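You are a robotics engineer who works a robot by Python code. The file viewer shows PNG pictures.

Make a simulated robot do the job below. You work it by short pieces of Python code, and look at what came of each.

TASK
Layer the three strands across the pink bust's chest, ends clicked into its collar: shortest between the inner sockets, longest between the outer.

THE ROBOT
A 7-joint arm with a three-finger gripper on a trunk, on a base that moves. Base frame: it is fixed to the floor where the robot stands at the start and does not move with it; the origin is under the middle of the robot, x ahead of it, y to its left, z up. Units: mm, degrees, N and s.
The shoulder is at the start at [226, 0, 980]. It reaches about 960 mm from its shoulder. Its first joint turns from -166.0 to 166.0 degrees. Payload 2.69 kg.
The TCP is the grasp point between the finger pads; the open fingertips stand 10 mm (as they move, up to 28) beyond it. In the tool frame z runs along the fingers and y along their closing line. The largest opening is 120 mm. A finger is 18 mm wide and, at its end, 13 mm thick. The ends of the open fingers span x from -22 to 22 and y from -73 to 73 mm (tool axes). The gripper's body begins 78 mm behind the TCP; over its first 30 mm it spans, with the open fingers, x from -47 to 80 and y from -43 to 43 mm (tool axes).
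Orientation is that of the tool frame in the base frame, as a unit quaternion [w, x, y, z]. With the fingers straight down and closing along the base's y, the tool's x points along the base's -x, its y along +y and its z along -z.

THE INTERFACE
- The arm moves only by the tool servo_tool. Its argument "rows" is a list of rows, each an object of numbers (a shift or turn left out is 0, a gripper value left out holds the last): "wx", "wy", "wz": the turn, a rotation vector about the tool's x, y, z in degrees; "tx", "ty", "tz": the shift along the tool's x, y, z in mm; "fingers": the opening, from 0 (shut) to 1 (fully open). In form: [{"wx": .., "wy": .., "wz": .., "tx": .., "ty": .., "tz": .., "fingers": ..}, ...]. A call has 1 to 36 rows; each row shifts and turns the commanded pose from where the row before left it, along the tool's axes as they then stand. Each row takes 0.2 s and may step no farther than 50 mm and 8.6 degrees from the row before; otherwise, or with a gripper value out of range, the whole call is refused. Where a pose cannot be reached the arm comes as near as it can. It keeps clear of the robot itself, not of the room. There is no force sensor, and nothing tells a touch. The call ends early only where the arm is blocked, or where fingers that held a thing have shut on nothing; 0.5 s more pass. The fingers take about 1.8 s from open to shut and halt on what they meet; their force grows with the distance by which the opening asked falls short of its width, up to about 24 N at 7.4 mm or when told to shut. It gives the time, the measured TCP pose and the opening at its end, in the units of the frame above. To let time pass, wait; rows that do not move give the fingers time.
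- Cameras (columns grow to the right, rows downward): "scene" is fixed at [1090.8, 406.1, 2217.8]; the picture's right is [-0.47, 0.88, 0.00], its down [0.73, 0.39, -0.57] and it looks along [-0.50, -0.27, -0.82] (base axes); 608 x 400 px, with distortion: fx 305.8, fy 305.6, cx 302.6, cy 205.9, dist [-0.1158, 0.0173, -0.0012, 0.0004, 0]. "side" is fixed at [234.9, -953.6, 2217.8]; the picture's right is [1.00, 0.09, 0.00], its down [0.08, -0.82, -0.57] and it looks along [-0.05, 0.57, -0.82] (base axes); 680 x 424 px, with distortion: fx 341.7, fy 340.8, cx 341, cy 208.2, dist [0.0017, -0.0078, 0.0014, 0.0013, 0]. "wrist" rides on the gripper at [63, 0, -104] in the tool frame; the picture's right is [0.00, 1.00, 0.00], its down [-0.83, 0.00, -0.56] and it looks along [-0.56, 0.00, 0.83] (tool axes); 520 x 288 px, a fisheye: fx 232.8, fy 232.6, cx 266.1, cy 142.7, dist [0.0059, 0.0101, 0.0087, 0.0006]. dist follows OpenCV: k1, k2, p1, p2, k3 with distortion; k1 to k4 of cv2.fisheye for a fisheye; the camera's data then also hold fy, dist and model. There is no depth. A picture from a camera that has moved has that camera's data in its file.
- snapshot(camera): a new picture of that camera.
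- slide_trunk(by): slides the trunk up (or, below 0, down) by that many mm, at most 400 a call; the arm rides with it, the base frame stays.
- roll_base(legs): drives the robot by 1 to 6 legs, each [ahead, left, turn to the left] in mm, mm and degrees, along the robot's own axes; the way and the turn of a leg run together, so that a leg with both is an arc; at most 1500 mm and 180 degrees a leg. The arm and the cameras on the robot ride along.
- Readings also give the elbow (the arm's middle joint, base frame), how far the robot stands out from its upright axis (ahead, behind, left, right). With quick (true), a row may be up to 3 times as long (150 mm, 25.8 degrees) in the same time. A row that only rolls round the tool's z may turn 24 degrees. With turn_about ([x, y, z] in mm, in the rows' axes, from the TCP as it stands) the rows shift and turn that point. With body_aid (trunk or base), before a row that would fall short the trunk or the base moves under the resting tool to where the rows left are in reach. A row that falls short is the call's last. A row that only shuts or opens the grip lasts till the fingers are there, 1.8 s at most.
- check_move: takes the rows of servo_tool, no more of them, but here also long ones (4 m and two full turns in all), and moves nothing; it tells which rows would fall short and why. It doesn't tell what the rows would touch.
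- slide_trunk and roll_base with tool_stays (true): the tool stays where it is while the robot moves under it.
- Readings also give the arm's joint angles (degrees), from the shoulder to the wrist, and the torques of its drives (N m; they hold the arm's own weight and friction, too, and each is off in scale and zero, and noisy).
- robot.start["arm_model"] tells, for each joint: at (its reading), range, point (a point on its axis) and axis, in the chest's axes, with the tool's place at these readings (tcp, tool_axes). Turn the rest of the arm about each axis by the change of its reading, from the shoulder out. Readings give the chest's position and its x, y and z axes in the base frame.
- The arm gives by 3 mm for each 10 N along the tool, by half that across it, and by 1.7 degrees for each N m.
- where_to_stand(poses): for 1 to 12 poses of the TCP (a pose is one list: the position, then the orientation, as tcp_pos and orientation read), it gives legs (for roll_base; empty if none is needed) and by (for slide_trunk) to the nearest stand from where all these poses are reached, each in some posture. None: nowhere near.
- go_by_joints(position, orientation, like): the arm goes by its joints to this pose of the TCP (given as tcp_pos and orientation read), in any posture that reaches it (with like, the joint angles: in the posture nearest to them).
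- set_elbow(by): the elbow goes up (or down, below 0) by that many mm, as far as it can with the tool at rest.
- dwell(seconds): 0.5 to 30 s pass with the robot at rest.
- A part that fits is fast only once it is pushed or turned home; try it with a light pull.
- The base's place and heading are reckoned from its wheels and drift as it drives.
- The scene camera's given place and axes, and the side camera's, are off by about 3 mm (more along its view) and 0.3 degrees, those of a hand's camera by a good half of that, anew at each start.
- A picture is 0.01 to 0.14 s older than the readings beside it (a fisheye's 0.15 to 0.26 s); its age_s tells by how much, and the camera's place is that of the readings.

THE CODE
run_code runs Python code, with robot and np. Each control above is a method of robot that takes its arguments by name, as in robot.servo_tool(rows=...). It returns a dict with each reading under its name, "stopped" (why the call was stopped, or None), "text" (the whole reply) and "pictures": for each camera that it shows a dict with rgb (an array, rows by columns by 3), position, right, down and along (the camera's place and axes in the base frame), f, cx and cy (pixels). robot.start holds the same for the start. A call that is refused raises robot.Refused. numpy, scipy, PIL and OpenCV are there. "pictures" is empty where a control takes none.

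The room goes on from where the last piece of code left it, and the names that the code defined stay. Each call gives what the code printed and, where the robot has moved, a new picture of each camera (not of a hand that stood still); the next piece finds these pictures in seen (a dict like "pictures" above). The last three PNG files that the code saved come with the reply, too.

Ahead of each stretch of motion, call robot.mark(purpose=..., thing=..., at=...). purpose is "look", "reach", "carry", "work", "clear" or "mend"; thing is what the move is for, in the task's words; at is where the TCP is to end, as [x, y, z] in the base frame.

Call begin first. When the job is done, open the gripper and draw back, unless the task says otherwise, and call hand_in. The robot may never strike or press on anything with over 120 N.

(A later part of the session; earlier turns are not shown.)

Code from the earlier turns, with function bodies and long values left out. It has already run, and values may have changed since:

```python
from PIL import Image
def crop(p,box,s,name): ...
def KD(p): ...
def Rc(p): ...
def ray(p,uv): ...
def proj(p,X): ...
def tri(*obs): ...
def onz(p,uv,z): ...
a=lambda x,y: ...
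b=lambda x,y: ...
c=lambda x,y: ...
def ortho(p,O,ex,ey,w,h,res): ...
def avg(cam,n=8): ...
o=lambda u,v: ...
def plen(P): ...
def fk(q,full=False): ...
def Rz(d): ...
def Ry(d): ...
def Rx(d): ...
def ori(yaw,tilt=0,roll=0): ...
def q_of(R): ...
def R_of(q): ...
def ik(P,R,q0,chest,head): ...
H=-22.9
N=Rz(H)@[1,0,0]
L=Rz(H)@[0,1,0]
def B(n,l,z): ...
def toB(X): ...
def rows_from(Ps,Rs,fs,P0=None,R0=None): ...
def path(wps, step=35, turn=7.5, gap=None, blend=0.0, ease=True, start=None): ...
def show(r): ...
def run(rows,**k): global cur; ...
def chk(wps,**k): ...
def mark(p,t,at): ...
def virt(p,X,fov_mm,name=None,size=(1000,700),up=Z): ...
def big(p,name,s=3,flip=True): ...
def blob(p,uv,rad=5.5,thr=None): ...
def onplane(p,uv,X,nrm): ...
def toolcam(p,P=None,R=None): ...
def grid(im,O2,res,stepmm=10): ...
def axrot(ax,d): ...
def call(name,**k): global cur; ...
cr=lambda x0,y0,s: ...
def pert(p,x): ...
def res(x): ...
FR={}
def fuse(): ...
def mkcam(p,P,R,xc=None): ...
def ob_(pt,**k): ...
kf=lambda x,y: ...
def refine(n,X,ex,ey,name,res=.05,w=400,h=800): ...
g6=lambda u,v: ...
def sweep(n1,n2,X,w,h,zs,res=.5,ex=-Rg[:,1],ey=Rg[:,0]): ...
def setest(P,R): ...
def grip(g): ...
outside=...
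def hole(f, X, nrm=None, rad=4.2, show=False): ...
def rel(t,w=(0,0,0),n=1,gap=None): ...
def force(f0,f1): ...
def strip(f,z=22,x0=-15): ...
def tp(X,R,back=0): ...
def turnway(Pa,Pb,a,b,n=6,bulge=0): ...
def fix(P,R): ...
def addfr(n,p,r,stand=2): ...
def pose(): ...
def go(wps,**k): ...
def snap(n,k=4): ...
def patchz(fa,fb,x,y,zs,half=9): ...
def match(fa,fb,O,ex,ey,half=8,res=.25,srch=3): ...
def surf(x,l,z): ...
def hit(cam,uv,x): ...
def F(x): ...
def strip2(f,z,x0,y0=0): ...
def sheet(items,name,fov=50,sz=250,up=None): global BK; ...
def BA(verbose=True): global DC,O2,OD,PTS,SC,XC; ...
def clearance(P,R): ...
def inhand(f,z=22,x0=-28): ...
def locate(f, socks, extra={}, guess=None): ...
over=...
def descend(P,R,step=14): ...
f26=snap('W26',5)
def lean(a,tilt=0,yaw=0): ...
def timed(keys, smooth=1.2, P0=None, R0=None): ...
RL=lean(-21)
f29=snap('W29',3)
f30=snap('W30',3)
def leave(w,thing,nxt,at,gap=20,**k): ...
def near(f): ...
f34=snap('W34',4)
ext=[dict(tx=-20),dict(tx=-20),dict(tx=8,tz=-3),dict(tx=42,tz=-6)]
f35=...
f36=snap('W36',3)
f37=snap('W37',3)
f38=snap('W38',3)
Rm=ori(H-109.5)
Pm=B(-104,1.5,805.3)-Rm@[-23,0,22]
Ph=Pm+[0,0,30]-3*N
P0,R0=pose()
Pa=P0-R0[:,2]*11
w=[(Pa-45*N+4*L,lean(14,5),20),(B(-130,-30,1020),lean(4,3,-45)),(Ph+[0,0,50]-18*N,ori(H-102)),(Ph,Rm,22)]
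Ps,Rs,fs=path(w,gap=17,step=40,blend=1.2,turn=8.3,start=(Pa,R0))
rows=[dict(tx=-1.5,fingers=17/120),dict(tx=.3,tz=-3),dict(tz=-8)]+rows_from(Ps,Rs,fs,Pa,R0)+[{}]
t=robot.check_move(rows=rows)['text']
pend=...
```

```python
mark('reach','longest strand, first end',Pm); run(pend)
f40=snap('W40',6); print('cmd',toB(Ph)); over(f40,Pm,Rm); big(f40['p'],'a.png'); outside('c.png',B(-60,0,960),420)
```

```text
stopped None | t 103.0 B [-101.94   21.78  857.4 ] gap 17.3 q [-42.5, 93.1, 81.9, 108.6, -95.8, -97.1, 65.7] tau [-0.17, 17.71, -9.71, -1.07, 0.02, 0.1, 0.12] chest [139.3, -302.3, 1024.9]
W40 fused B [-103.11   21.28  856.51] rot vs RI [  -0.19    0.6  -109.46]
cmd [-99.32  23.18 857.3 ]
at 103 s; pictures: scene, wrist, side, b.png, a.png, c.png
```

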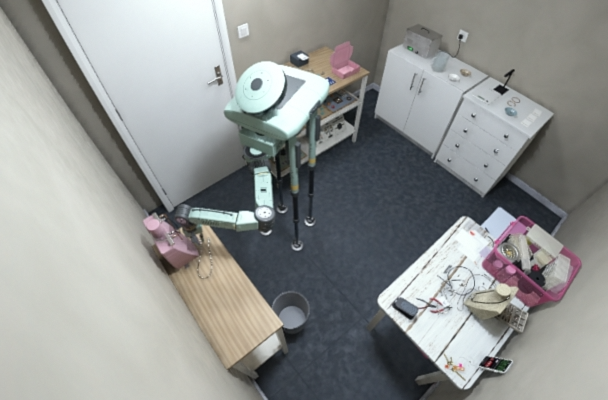

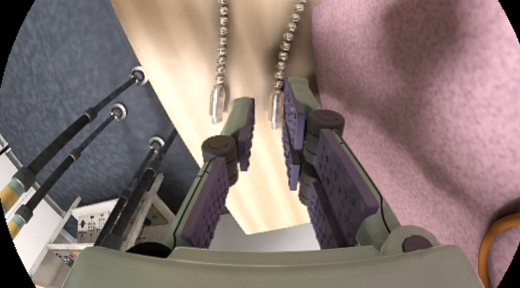

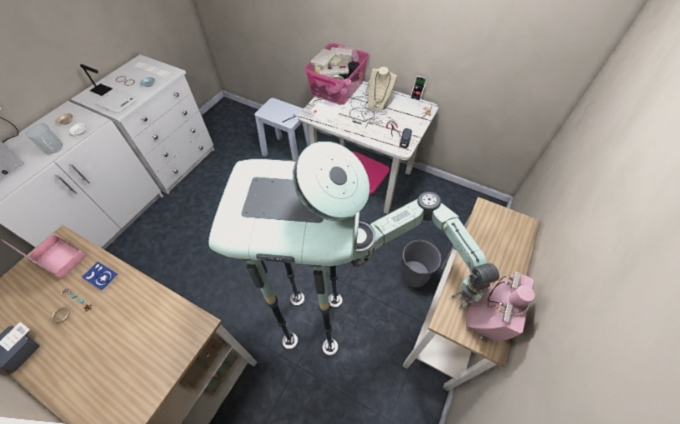

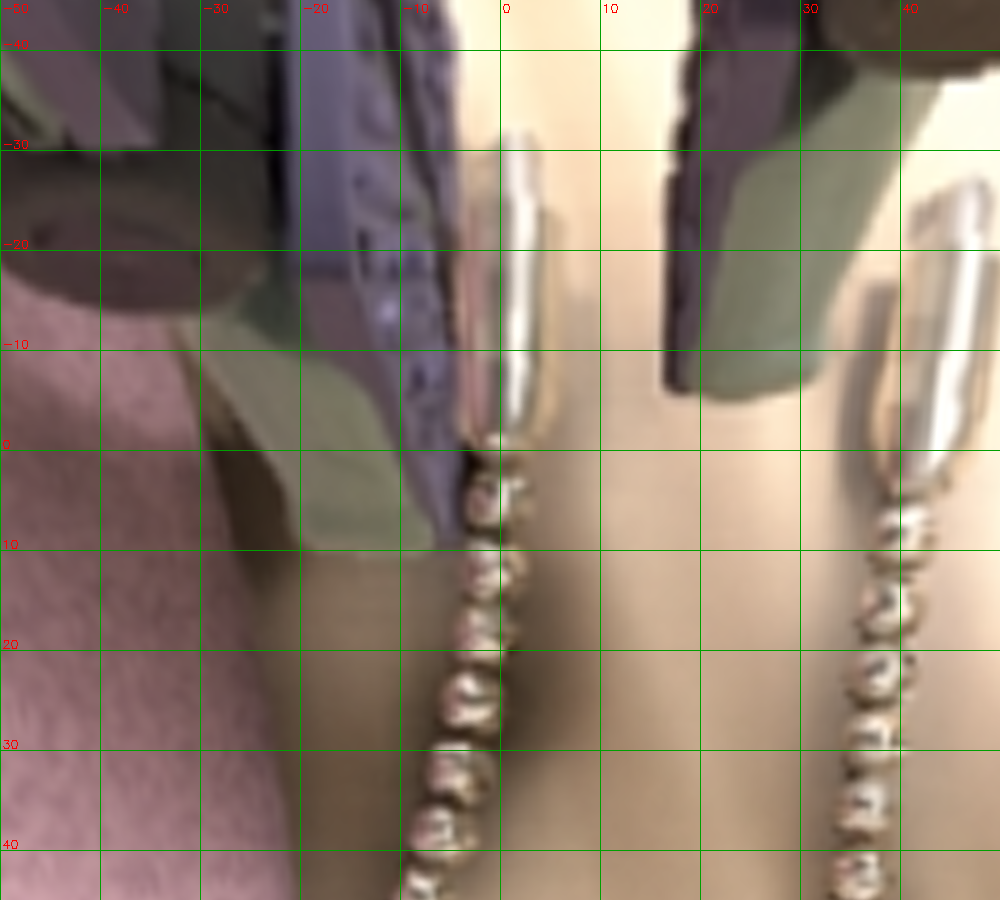

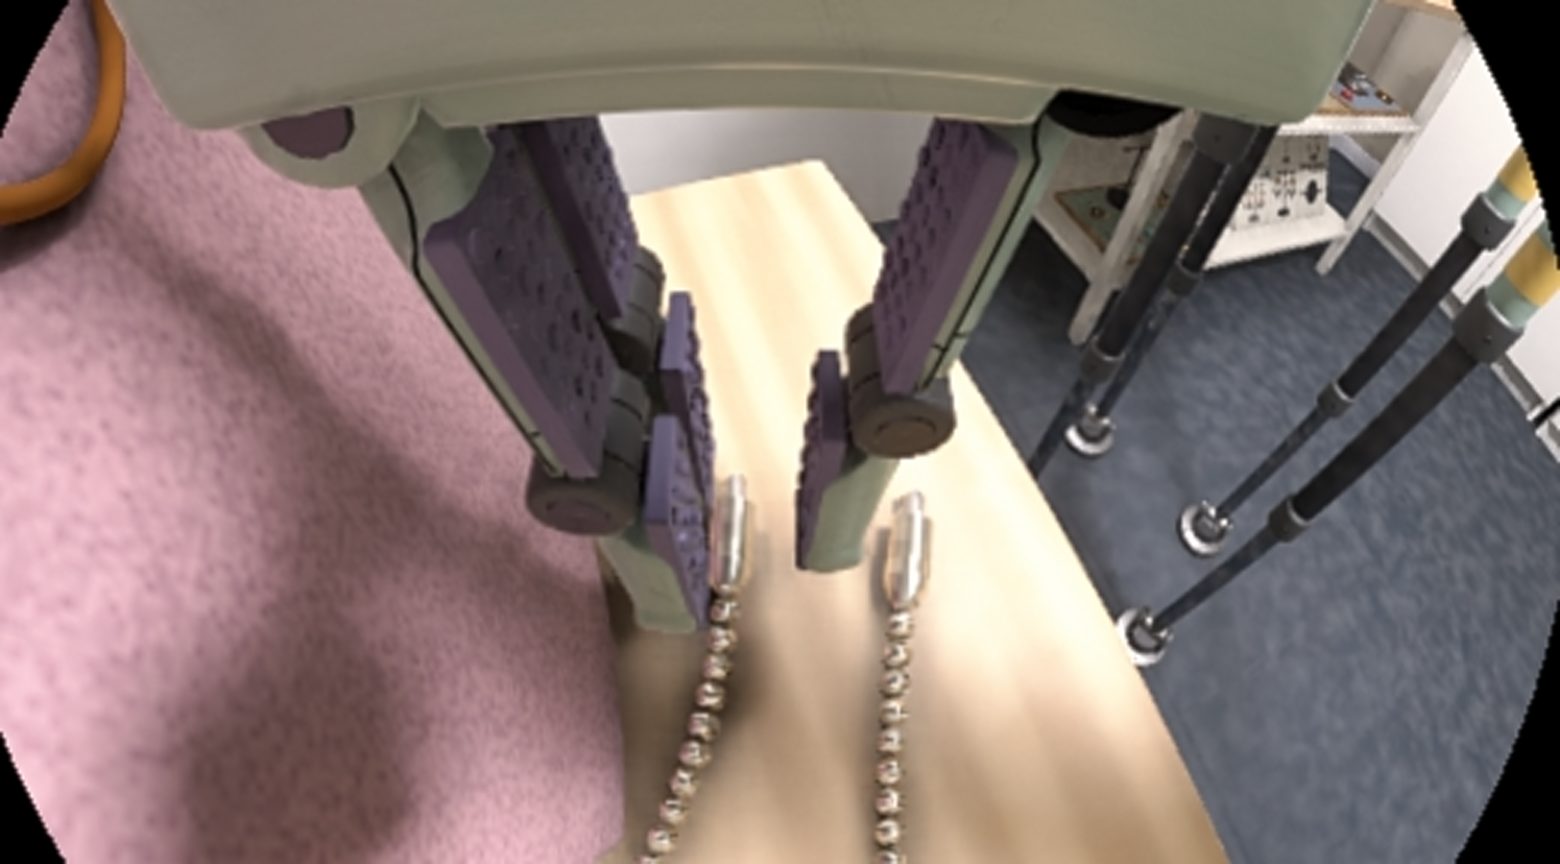

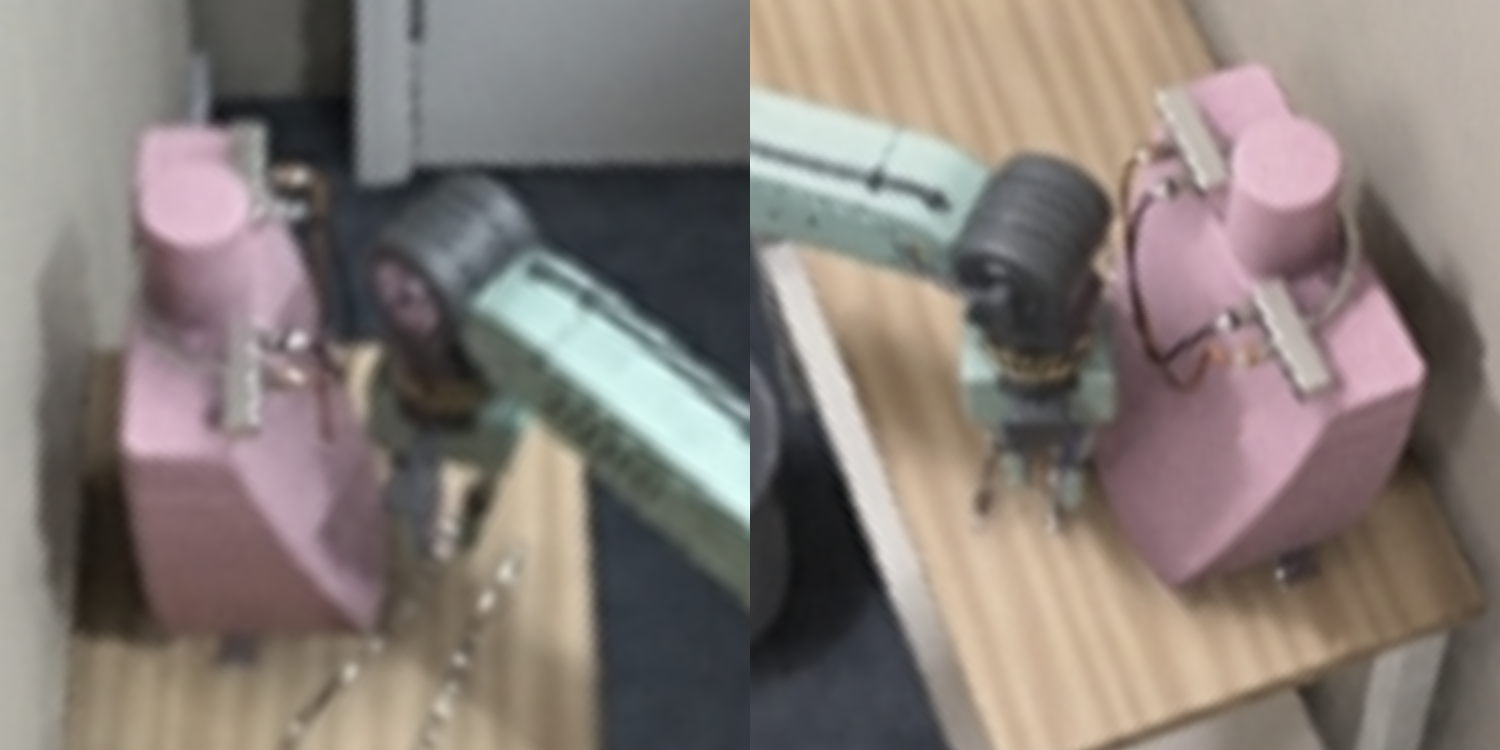

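```python
Rm2=ori(H-110.3); Pm2=Pm+Rm@[0,-.8,0]
go([(Pm2+[0,0,14],Rm2),(Pm2,Rm2,7),(Pm2,Rm2)],step=16)
f41=snap('W41',6); print('force',force(f40,f41))
Image.fromarray(np.hstack([near(f26),near(f41)])).save('a.png')
```

```text
stopped None | t 104.2 B [-95.58  24.71 829.1 ] gap 17.3 q [-42.4, 90.6, 84.3, 108.0, -92.5, -95.2, 67.1] tau [0.77, 17.75, -9.59, -0.75, 0.05, 0.13, 0.07] chest [139.3, -302.3, 1024.9]
   read-cmd (n,l,z) [1.5  1.26 1.8 ] [-0.2   0.16  0.33]
W41 fused B [-95.97  24.66 829.17] rot vs RI [  -0.31    0.   -109.98]
force [-0.15  0.42  0.44]
at 104 s; pictures: scene, wrist, side, a.png
```

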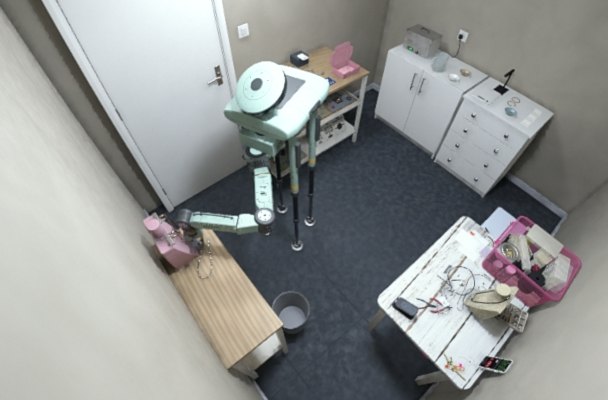

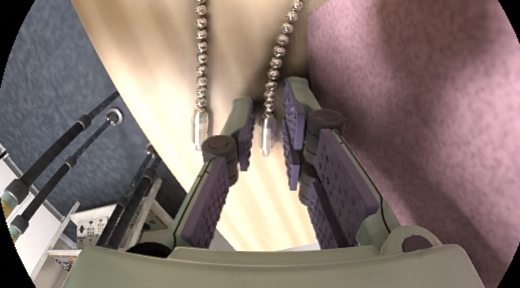

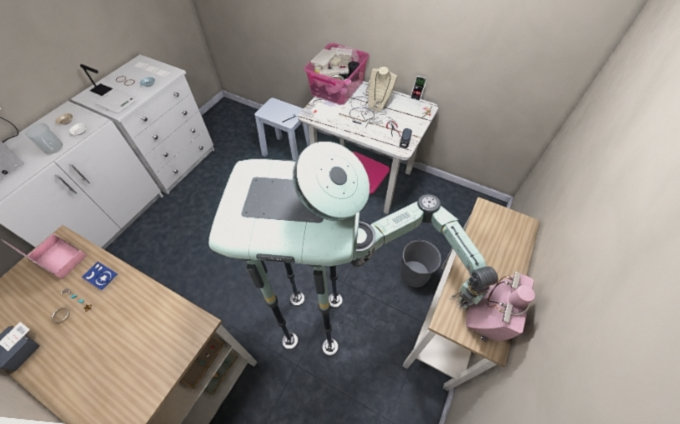

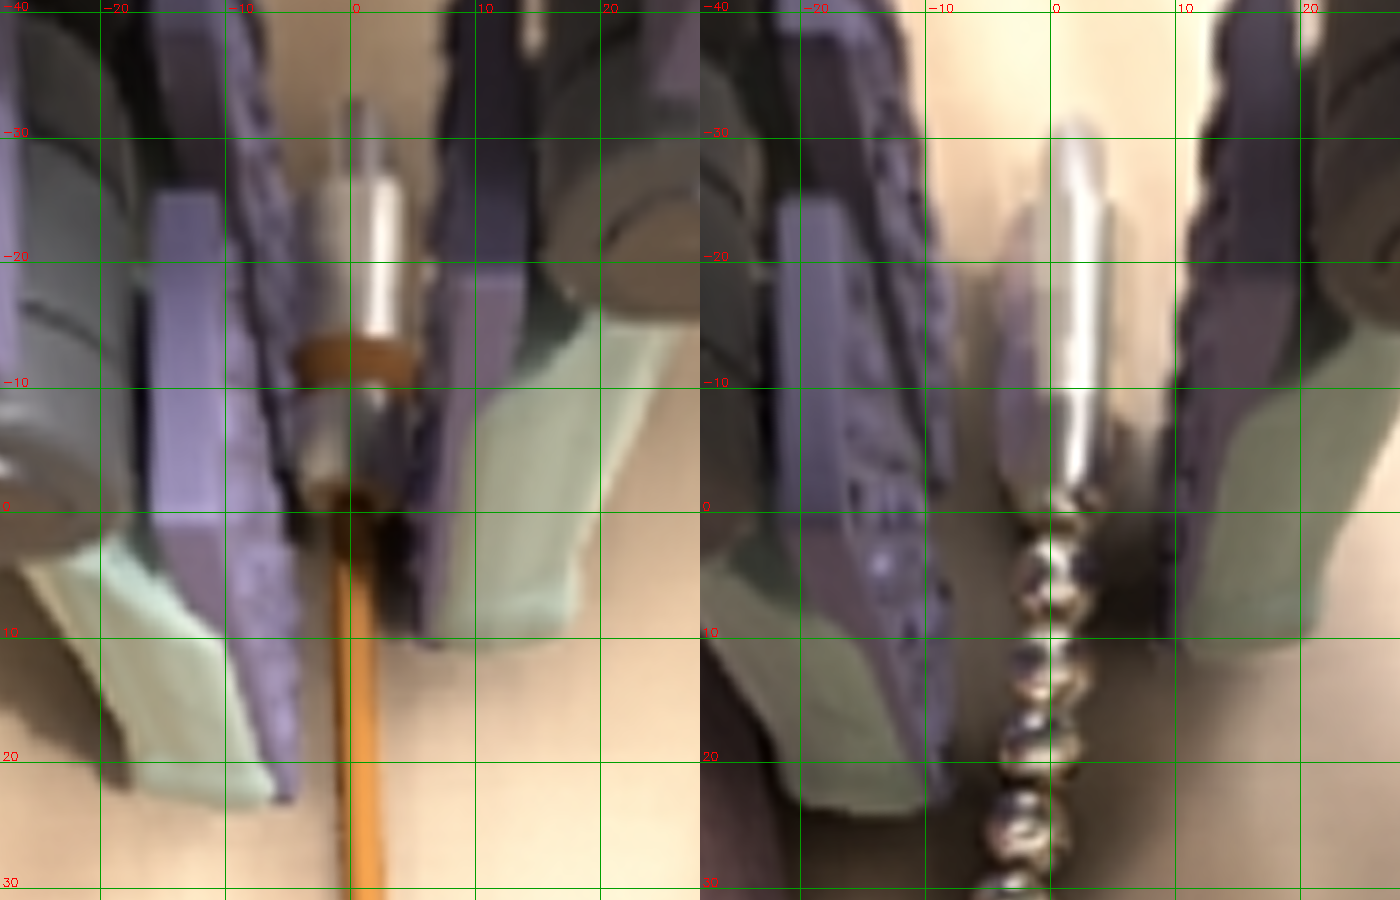

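```python
run([dict(ty=-.6,tz=1.5),dict(fingers=0)])
f42=snap('W42',6); print('force',force(f41,f42))
Image.fromarray(np.hstack([near(f26),near(f42)])).save('a.png')
Image.fromarray(np.hstack([strip(f,x0=-17) for f in(f26,f34,f42)])).save('b.png')
rows,Ps,Rs=timed([(3,(-101,42,860),lean(0,0,-104)),(9,(-110,110,975),lean(-8,2,-60)),(15,(-100,112,1045),lean(-18,2,-15)),(18,(-80,97,1058),lean(-21,0,-1)),(21,(-56,94.5,1058.2),RL)])
print([clearance(p,R) for p,R in zip(Ps,Rs)]); print(robot.check_move(rows=rows+ext)['text'])
```

```text
stopped None | t 105.1 B [-96.39  23.82 827.6 ] gap 10.4 q [-42.5, 90.4, 84.5, 108.3, -92.3, -95.0, 67.5] tau [0.21, 17.99, -9.86, -0.52, -0.07, 0.0, 0.1] chest [139.4, -302.3, 1024.9]
W42 fused B [-96.85  23.24 827.52] rot vs RI [  -0.3    -0.03 -110.48]
force [ 0.78 -0.16 -1.12]
steps [10, 23, 24, 22, 25, 26, 25, 21, 17, 15, 14, 13, 12, 10, 8, 8, 11, 9, 9, 10, 5] max turn 7.673553814696506
[13, 22, 30, 40, 50, 56, 61, 64, 66, 67, 68, 70, 72, 71, 67, 62, 54, 46, 37, 27, 22]
every row is in reach
at 105 s; pictures: scene, wrist, side, a.png, b.png
```

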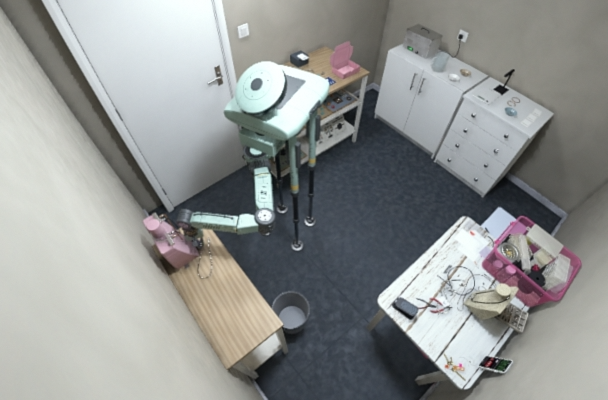

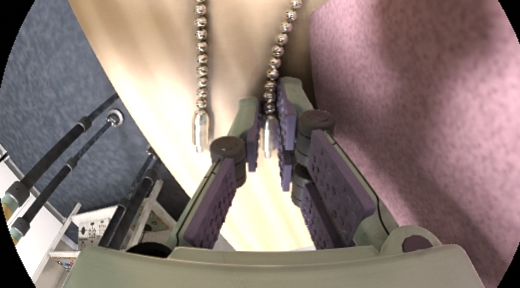

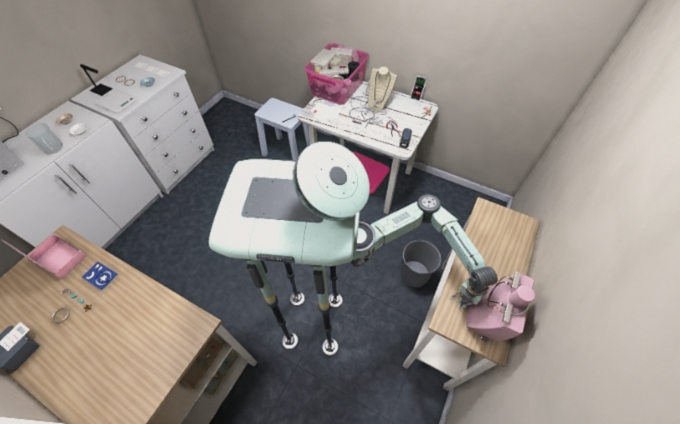

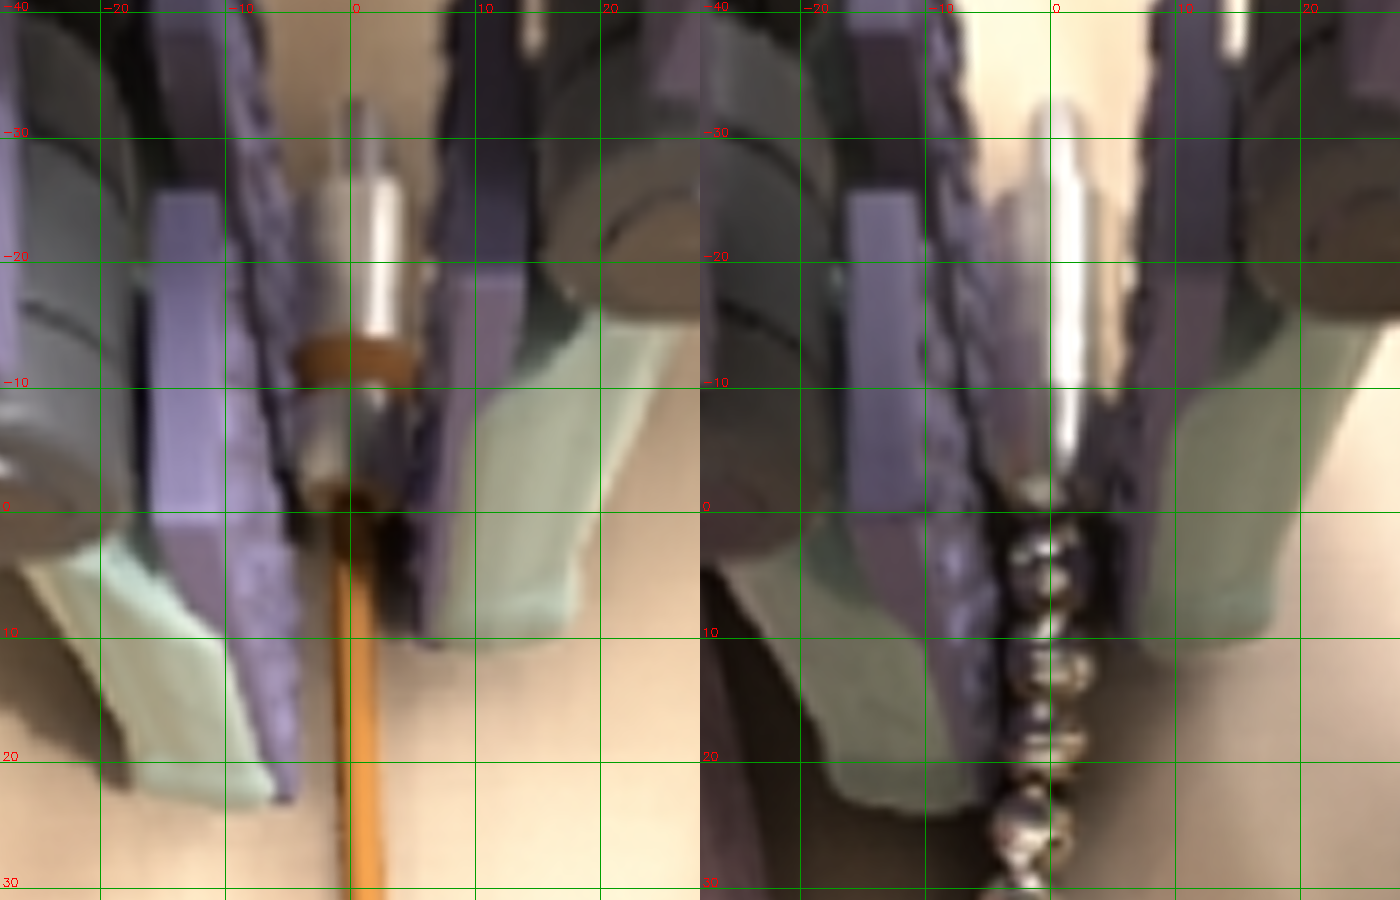

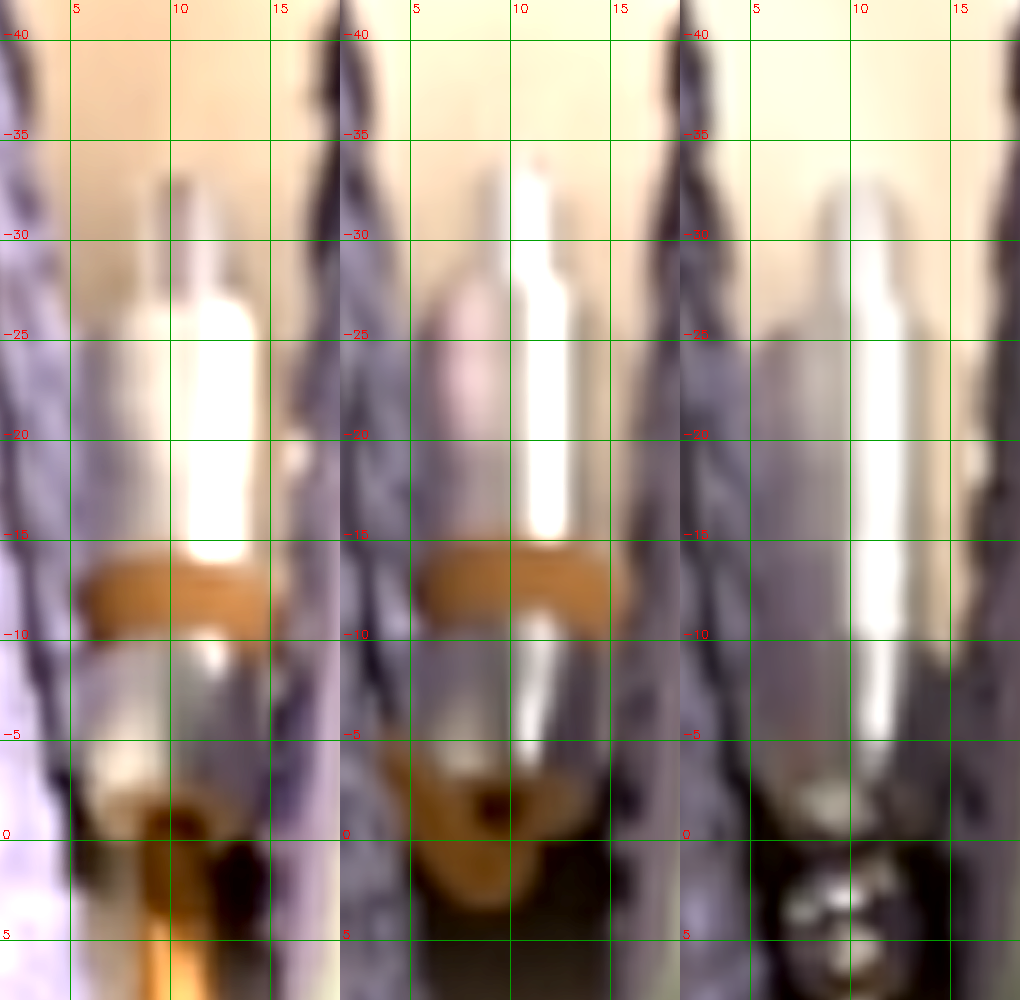

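```python
mark('carry','longest strand, first end',B(-24,104,1079))
run(rows+[{}])
f43=snap('W43',3); outside('c.png',B(-70,60,930),440)
big(f43['p'],'a.png'); Image.fromarray(np.hstack([inhand(f42,x0=-32),inhand(f43,x0=-32)])).save('b.png')
P,R=locate(f43,dict(L3=None,R3=None)); print('L3 in tool',R.T@(PTS['L3']-P), 'by reading',f43['Rf'].T@(PTS['L3']-f43['Pf']))
```

```text
stopped None | t 109.6 B [ -54.5   103.23 1078.2 ] gap 10.4 q [-42.2, 113.2, 77.8, 69.6, -129.8, -103.4, -16.1] tau [-0.26, 20.68, -8.52, -2.14, -0.61, 0.27, 0.07] chest [139.4, -302.3, 1025.1]
W43 fused B [ -54.79  103.11 1078.71] rot vs RI [-19.6    7.83   0.1 ]
hole dia 5.66 [   0.37   94.64 1057.69]
hole dia 5.1 [   0.58  -85.49 1058.39]
shift [-2.51  1.98  1.46] [ 0.01 -0.01 -0.24] sd [0.55 0.31 0.59] res [ 0.   0.1 -0.1 -0.1] 
 pose [ -57.3   105.09 1080.18]
L3 in tool [-57.52  -0.29  25.72] by reading [-54.99   0.81  23.7 ]
at 110 s; pictures: scene, wrist, side, c.png, a.png, b.png
```

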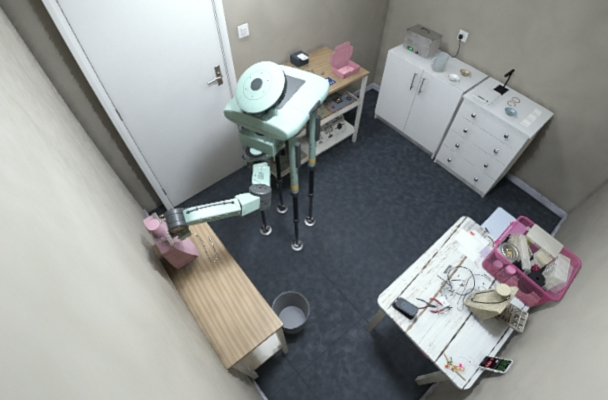

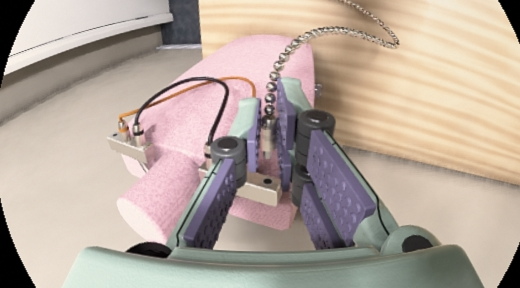

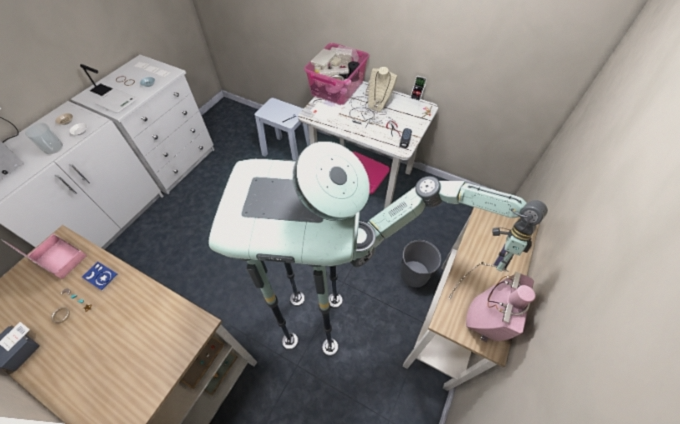

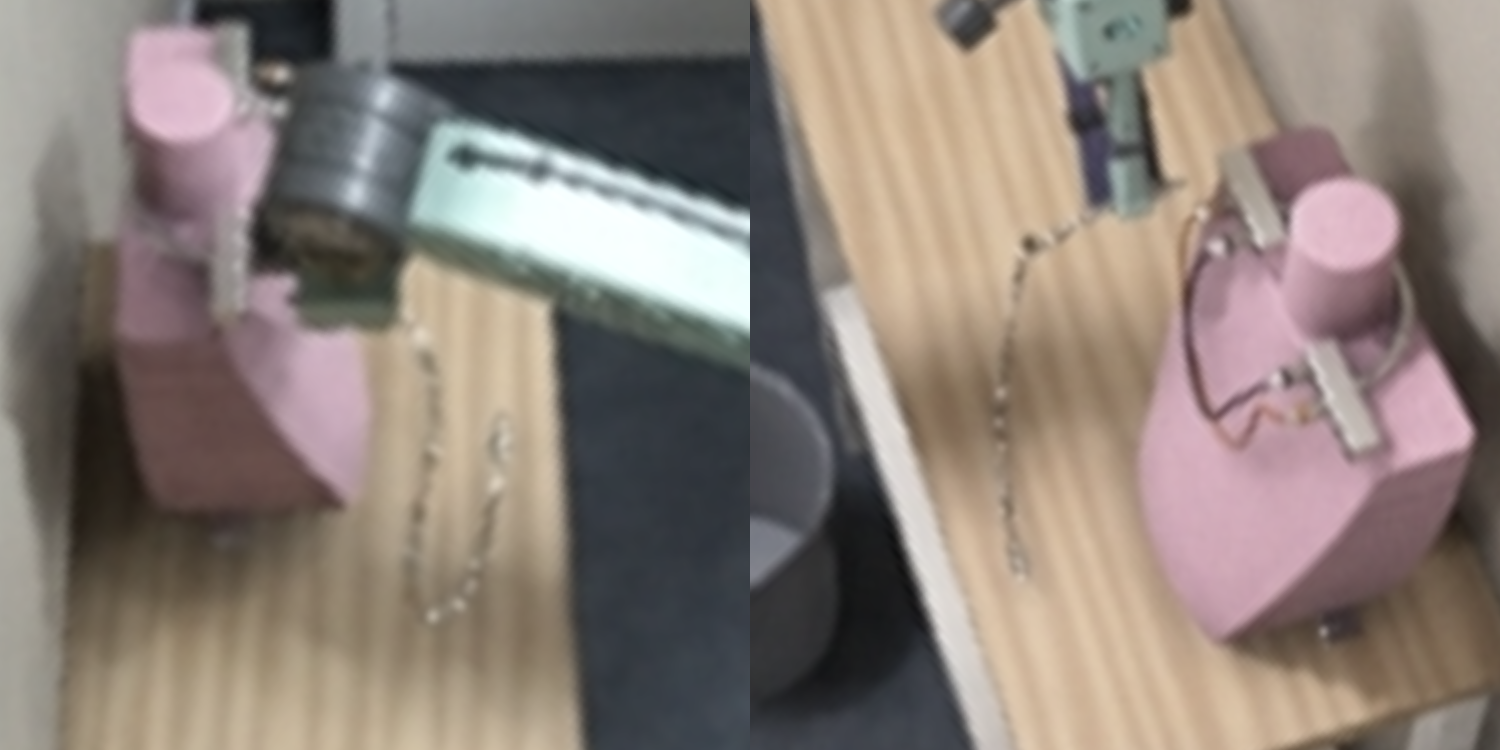

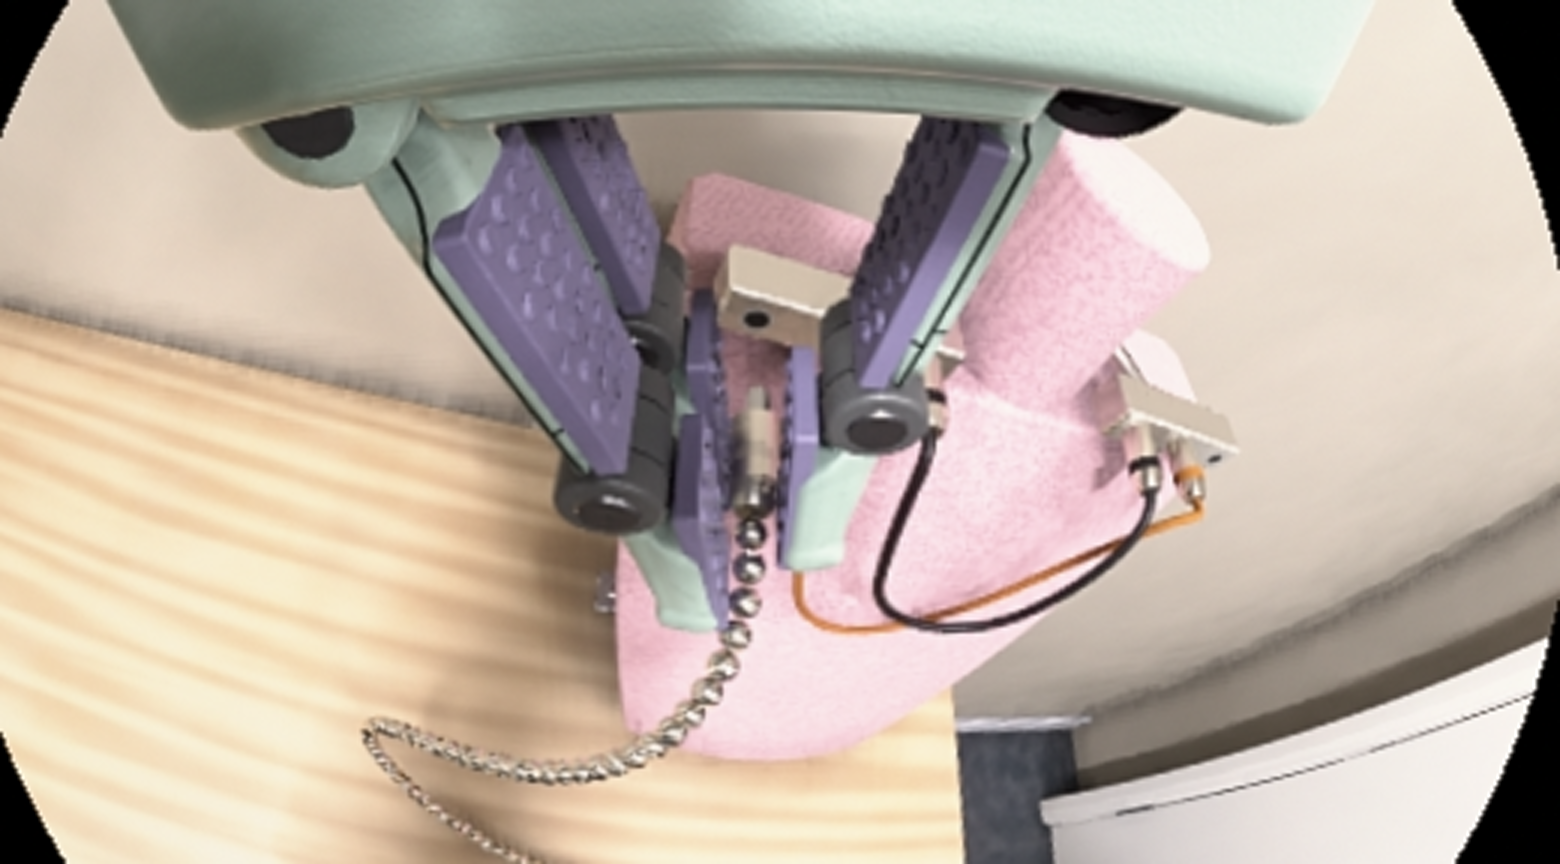

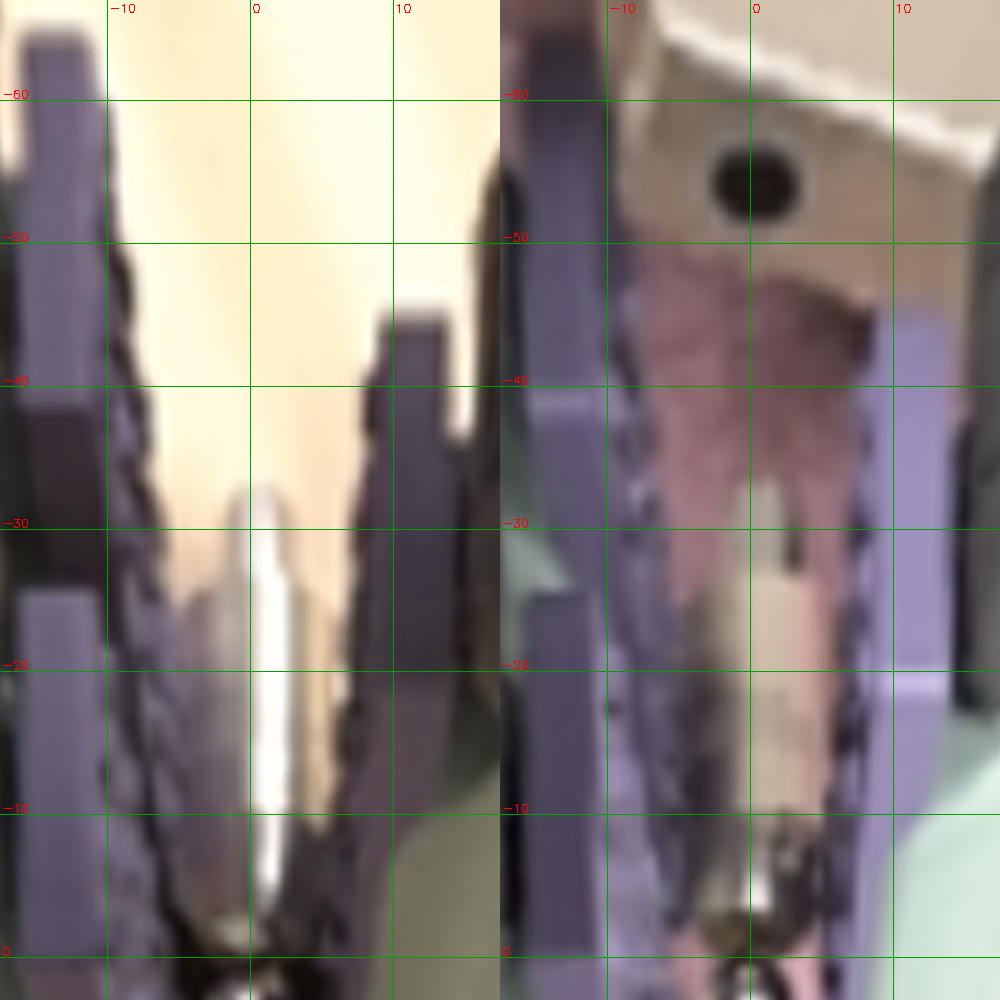

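```python
mark('work','longest strand, first end into left outer socket',B(-24,104,1079))
run([dict(tx=-8,ty=.2),dict(tx=-8,ty=.2),dict(tx=-4),dict(tx=-2.5),dict(tx=-2.5),{}])
f44=snap('W44',3); print('force',force(f43,f44))
Image.fromarray(np.hstack([strip(f,x0=-17) for f in(f29,f43,f44)])).save('a.png')
```

```text
stopped None | t 110.9 B [ -31.03  103.78 1078.  ] gap 10.4 q [-37.2, 112.7, 79.1, 62.7, -127.9, -105.1, -14.0] tau [0.29, 22.06, -8.0, -2.49, -0.31, 0.94, 0.08] chest [139.2, -302.2, 1025.1]
W44 fused B [ -30.74  104.28 1078.34] rot vs RI [-19.59   8.01  -0.  ]
force [-2.76 -0.48  0.06]
at 111 s; pictures: scene, wrist, side, a.png
```

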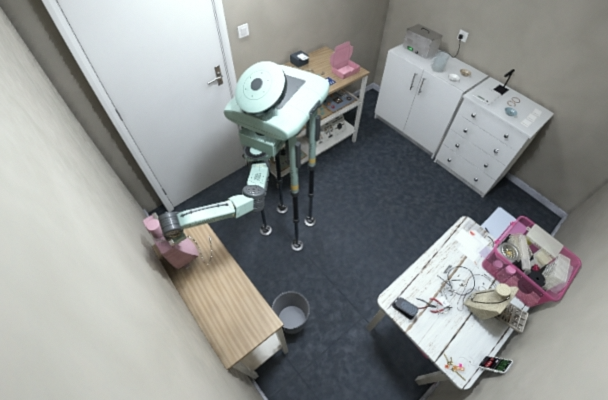

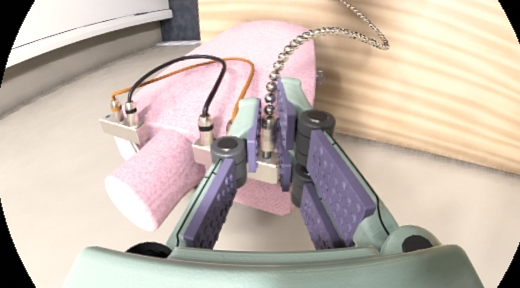

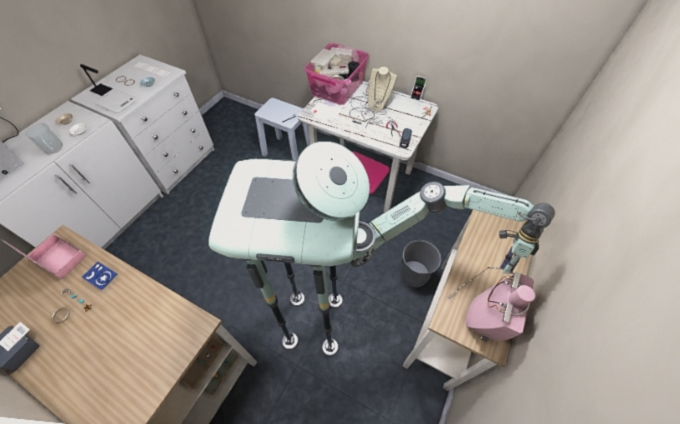

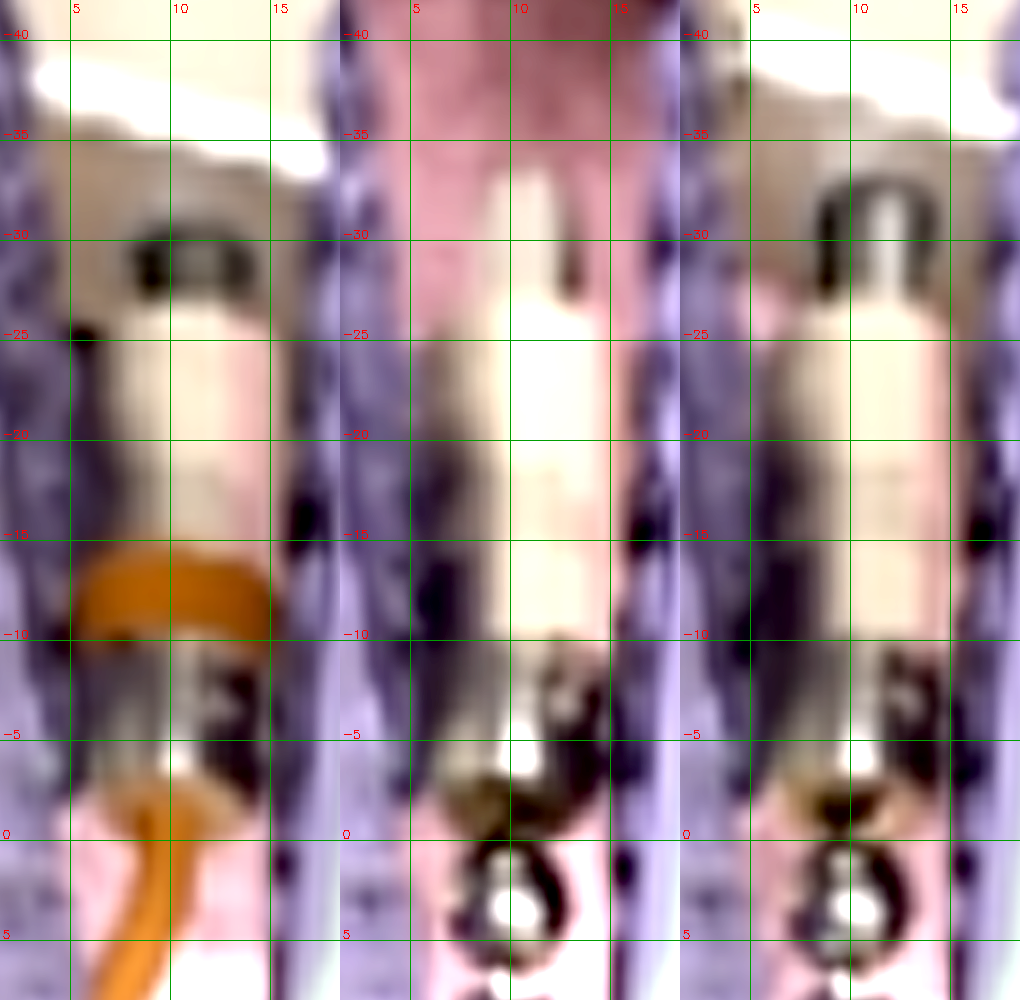

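```python
run([dict(tx=-4,ty=-.3),dict(tx=-4.3),dict(tx=-4.2),{}])
f45=snap('W45',3); print('force',force(f43,f45))
Image.fromarray(np.hstack([strip(f,x0=-17) for f in(f30,f44,f45)])).save('a.png')
```

```text
stopped None | t 111.8 B [ -24.05  102.96 1078.6 ] gap 10.4 q [-34.5, 112.5, 79.9, 59.0, -127.0, -106.7, -13.1] tau [2.07, 22.89, -8.51, -4.0, 0.6, 4.48, 0.12] chest [137.7, -302.2, 1023.6]
W45 fused B [ -23.51  103.49 1078.96] rot vs RI [-19.13   8.64  -0.  ]
force [-16.79  -1.22  -0.85]
at 112 s; pictures: scene, wrist, side, a.png
```

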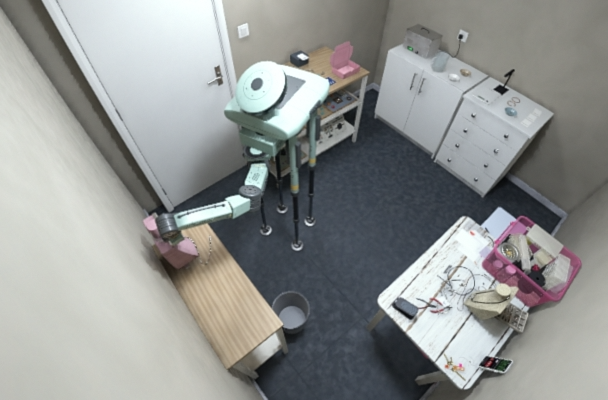

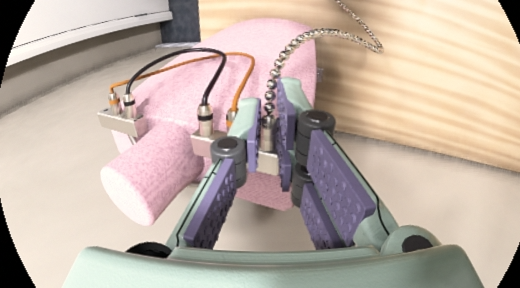

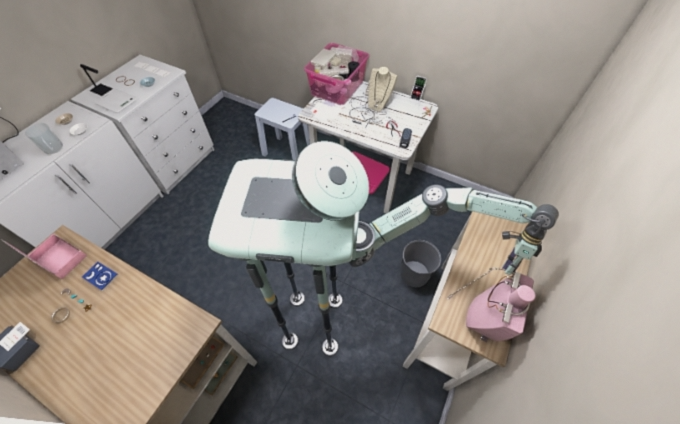

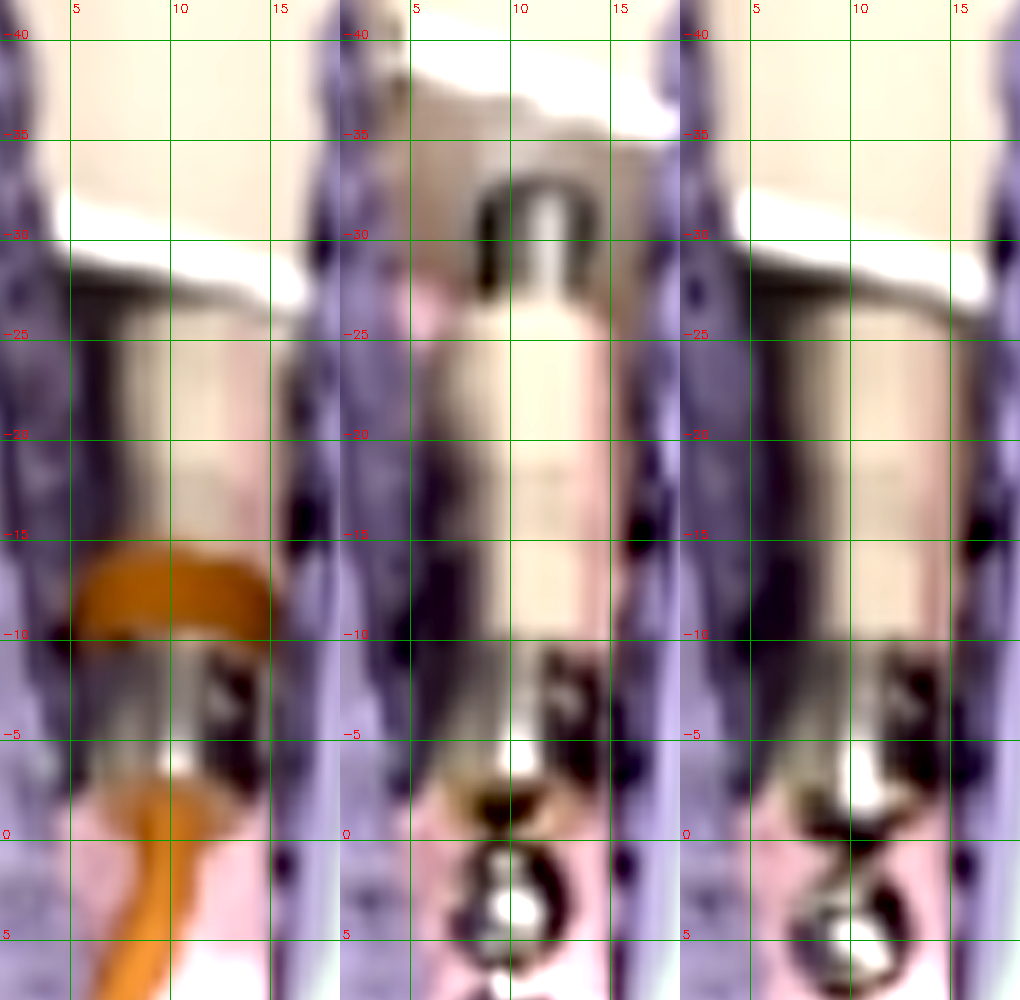

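```python
run([dict(tx=3.7),dict(tx=2.3),dict(tx=1.5),{}])
f46=snap('W46',3); print('force',force(f43,f46))
Image.fromarray(np.hstack([strip(f,x0=-17) for f in(f44,f45,f46)])).save('a.png')
outside('c.png',B(-90,80,900),400)
Image.fromarray(np.hstack([grid(ortho(p,B(-120,80,805),-L,-N,750,750,.25),(-80,120),.25,10) for p in(Sx,Dx)])).save('b.png')
```

```text
stopped None | t 112.9 B [ -24.42  102.8  1077.6 ] gap 10.4 q [-36.2, 113.4, 80.4, 61.2, -128.3, -104.6, -13.4] tau [0.18, 22.27, -7.74, -2.19, -0.91, -0.79, 0.11] chest [140.6, -301.9, 1023.8]
W46 fused B [ -24.29  103.1  1078.31] rot vs RI [-19.53   7.63   0.26]
force [ 4.11 -0.03 -0.37]
at 113 s; pictures: scene, wrist, side, a.png, c.png, b.png
```

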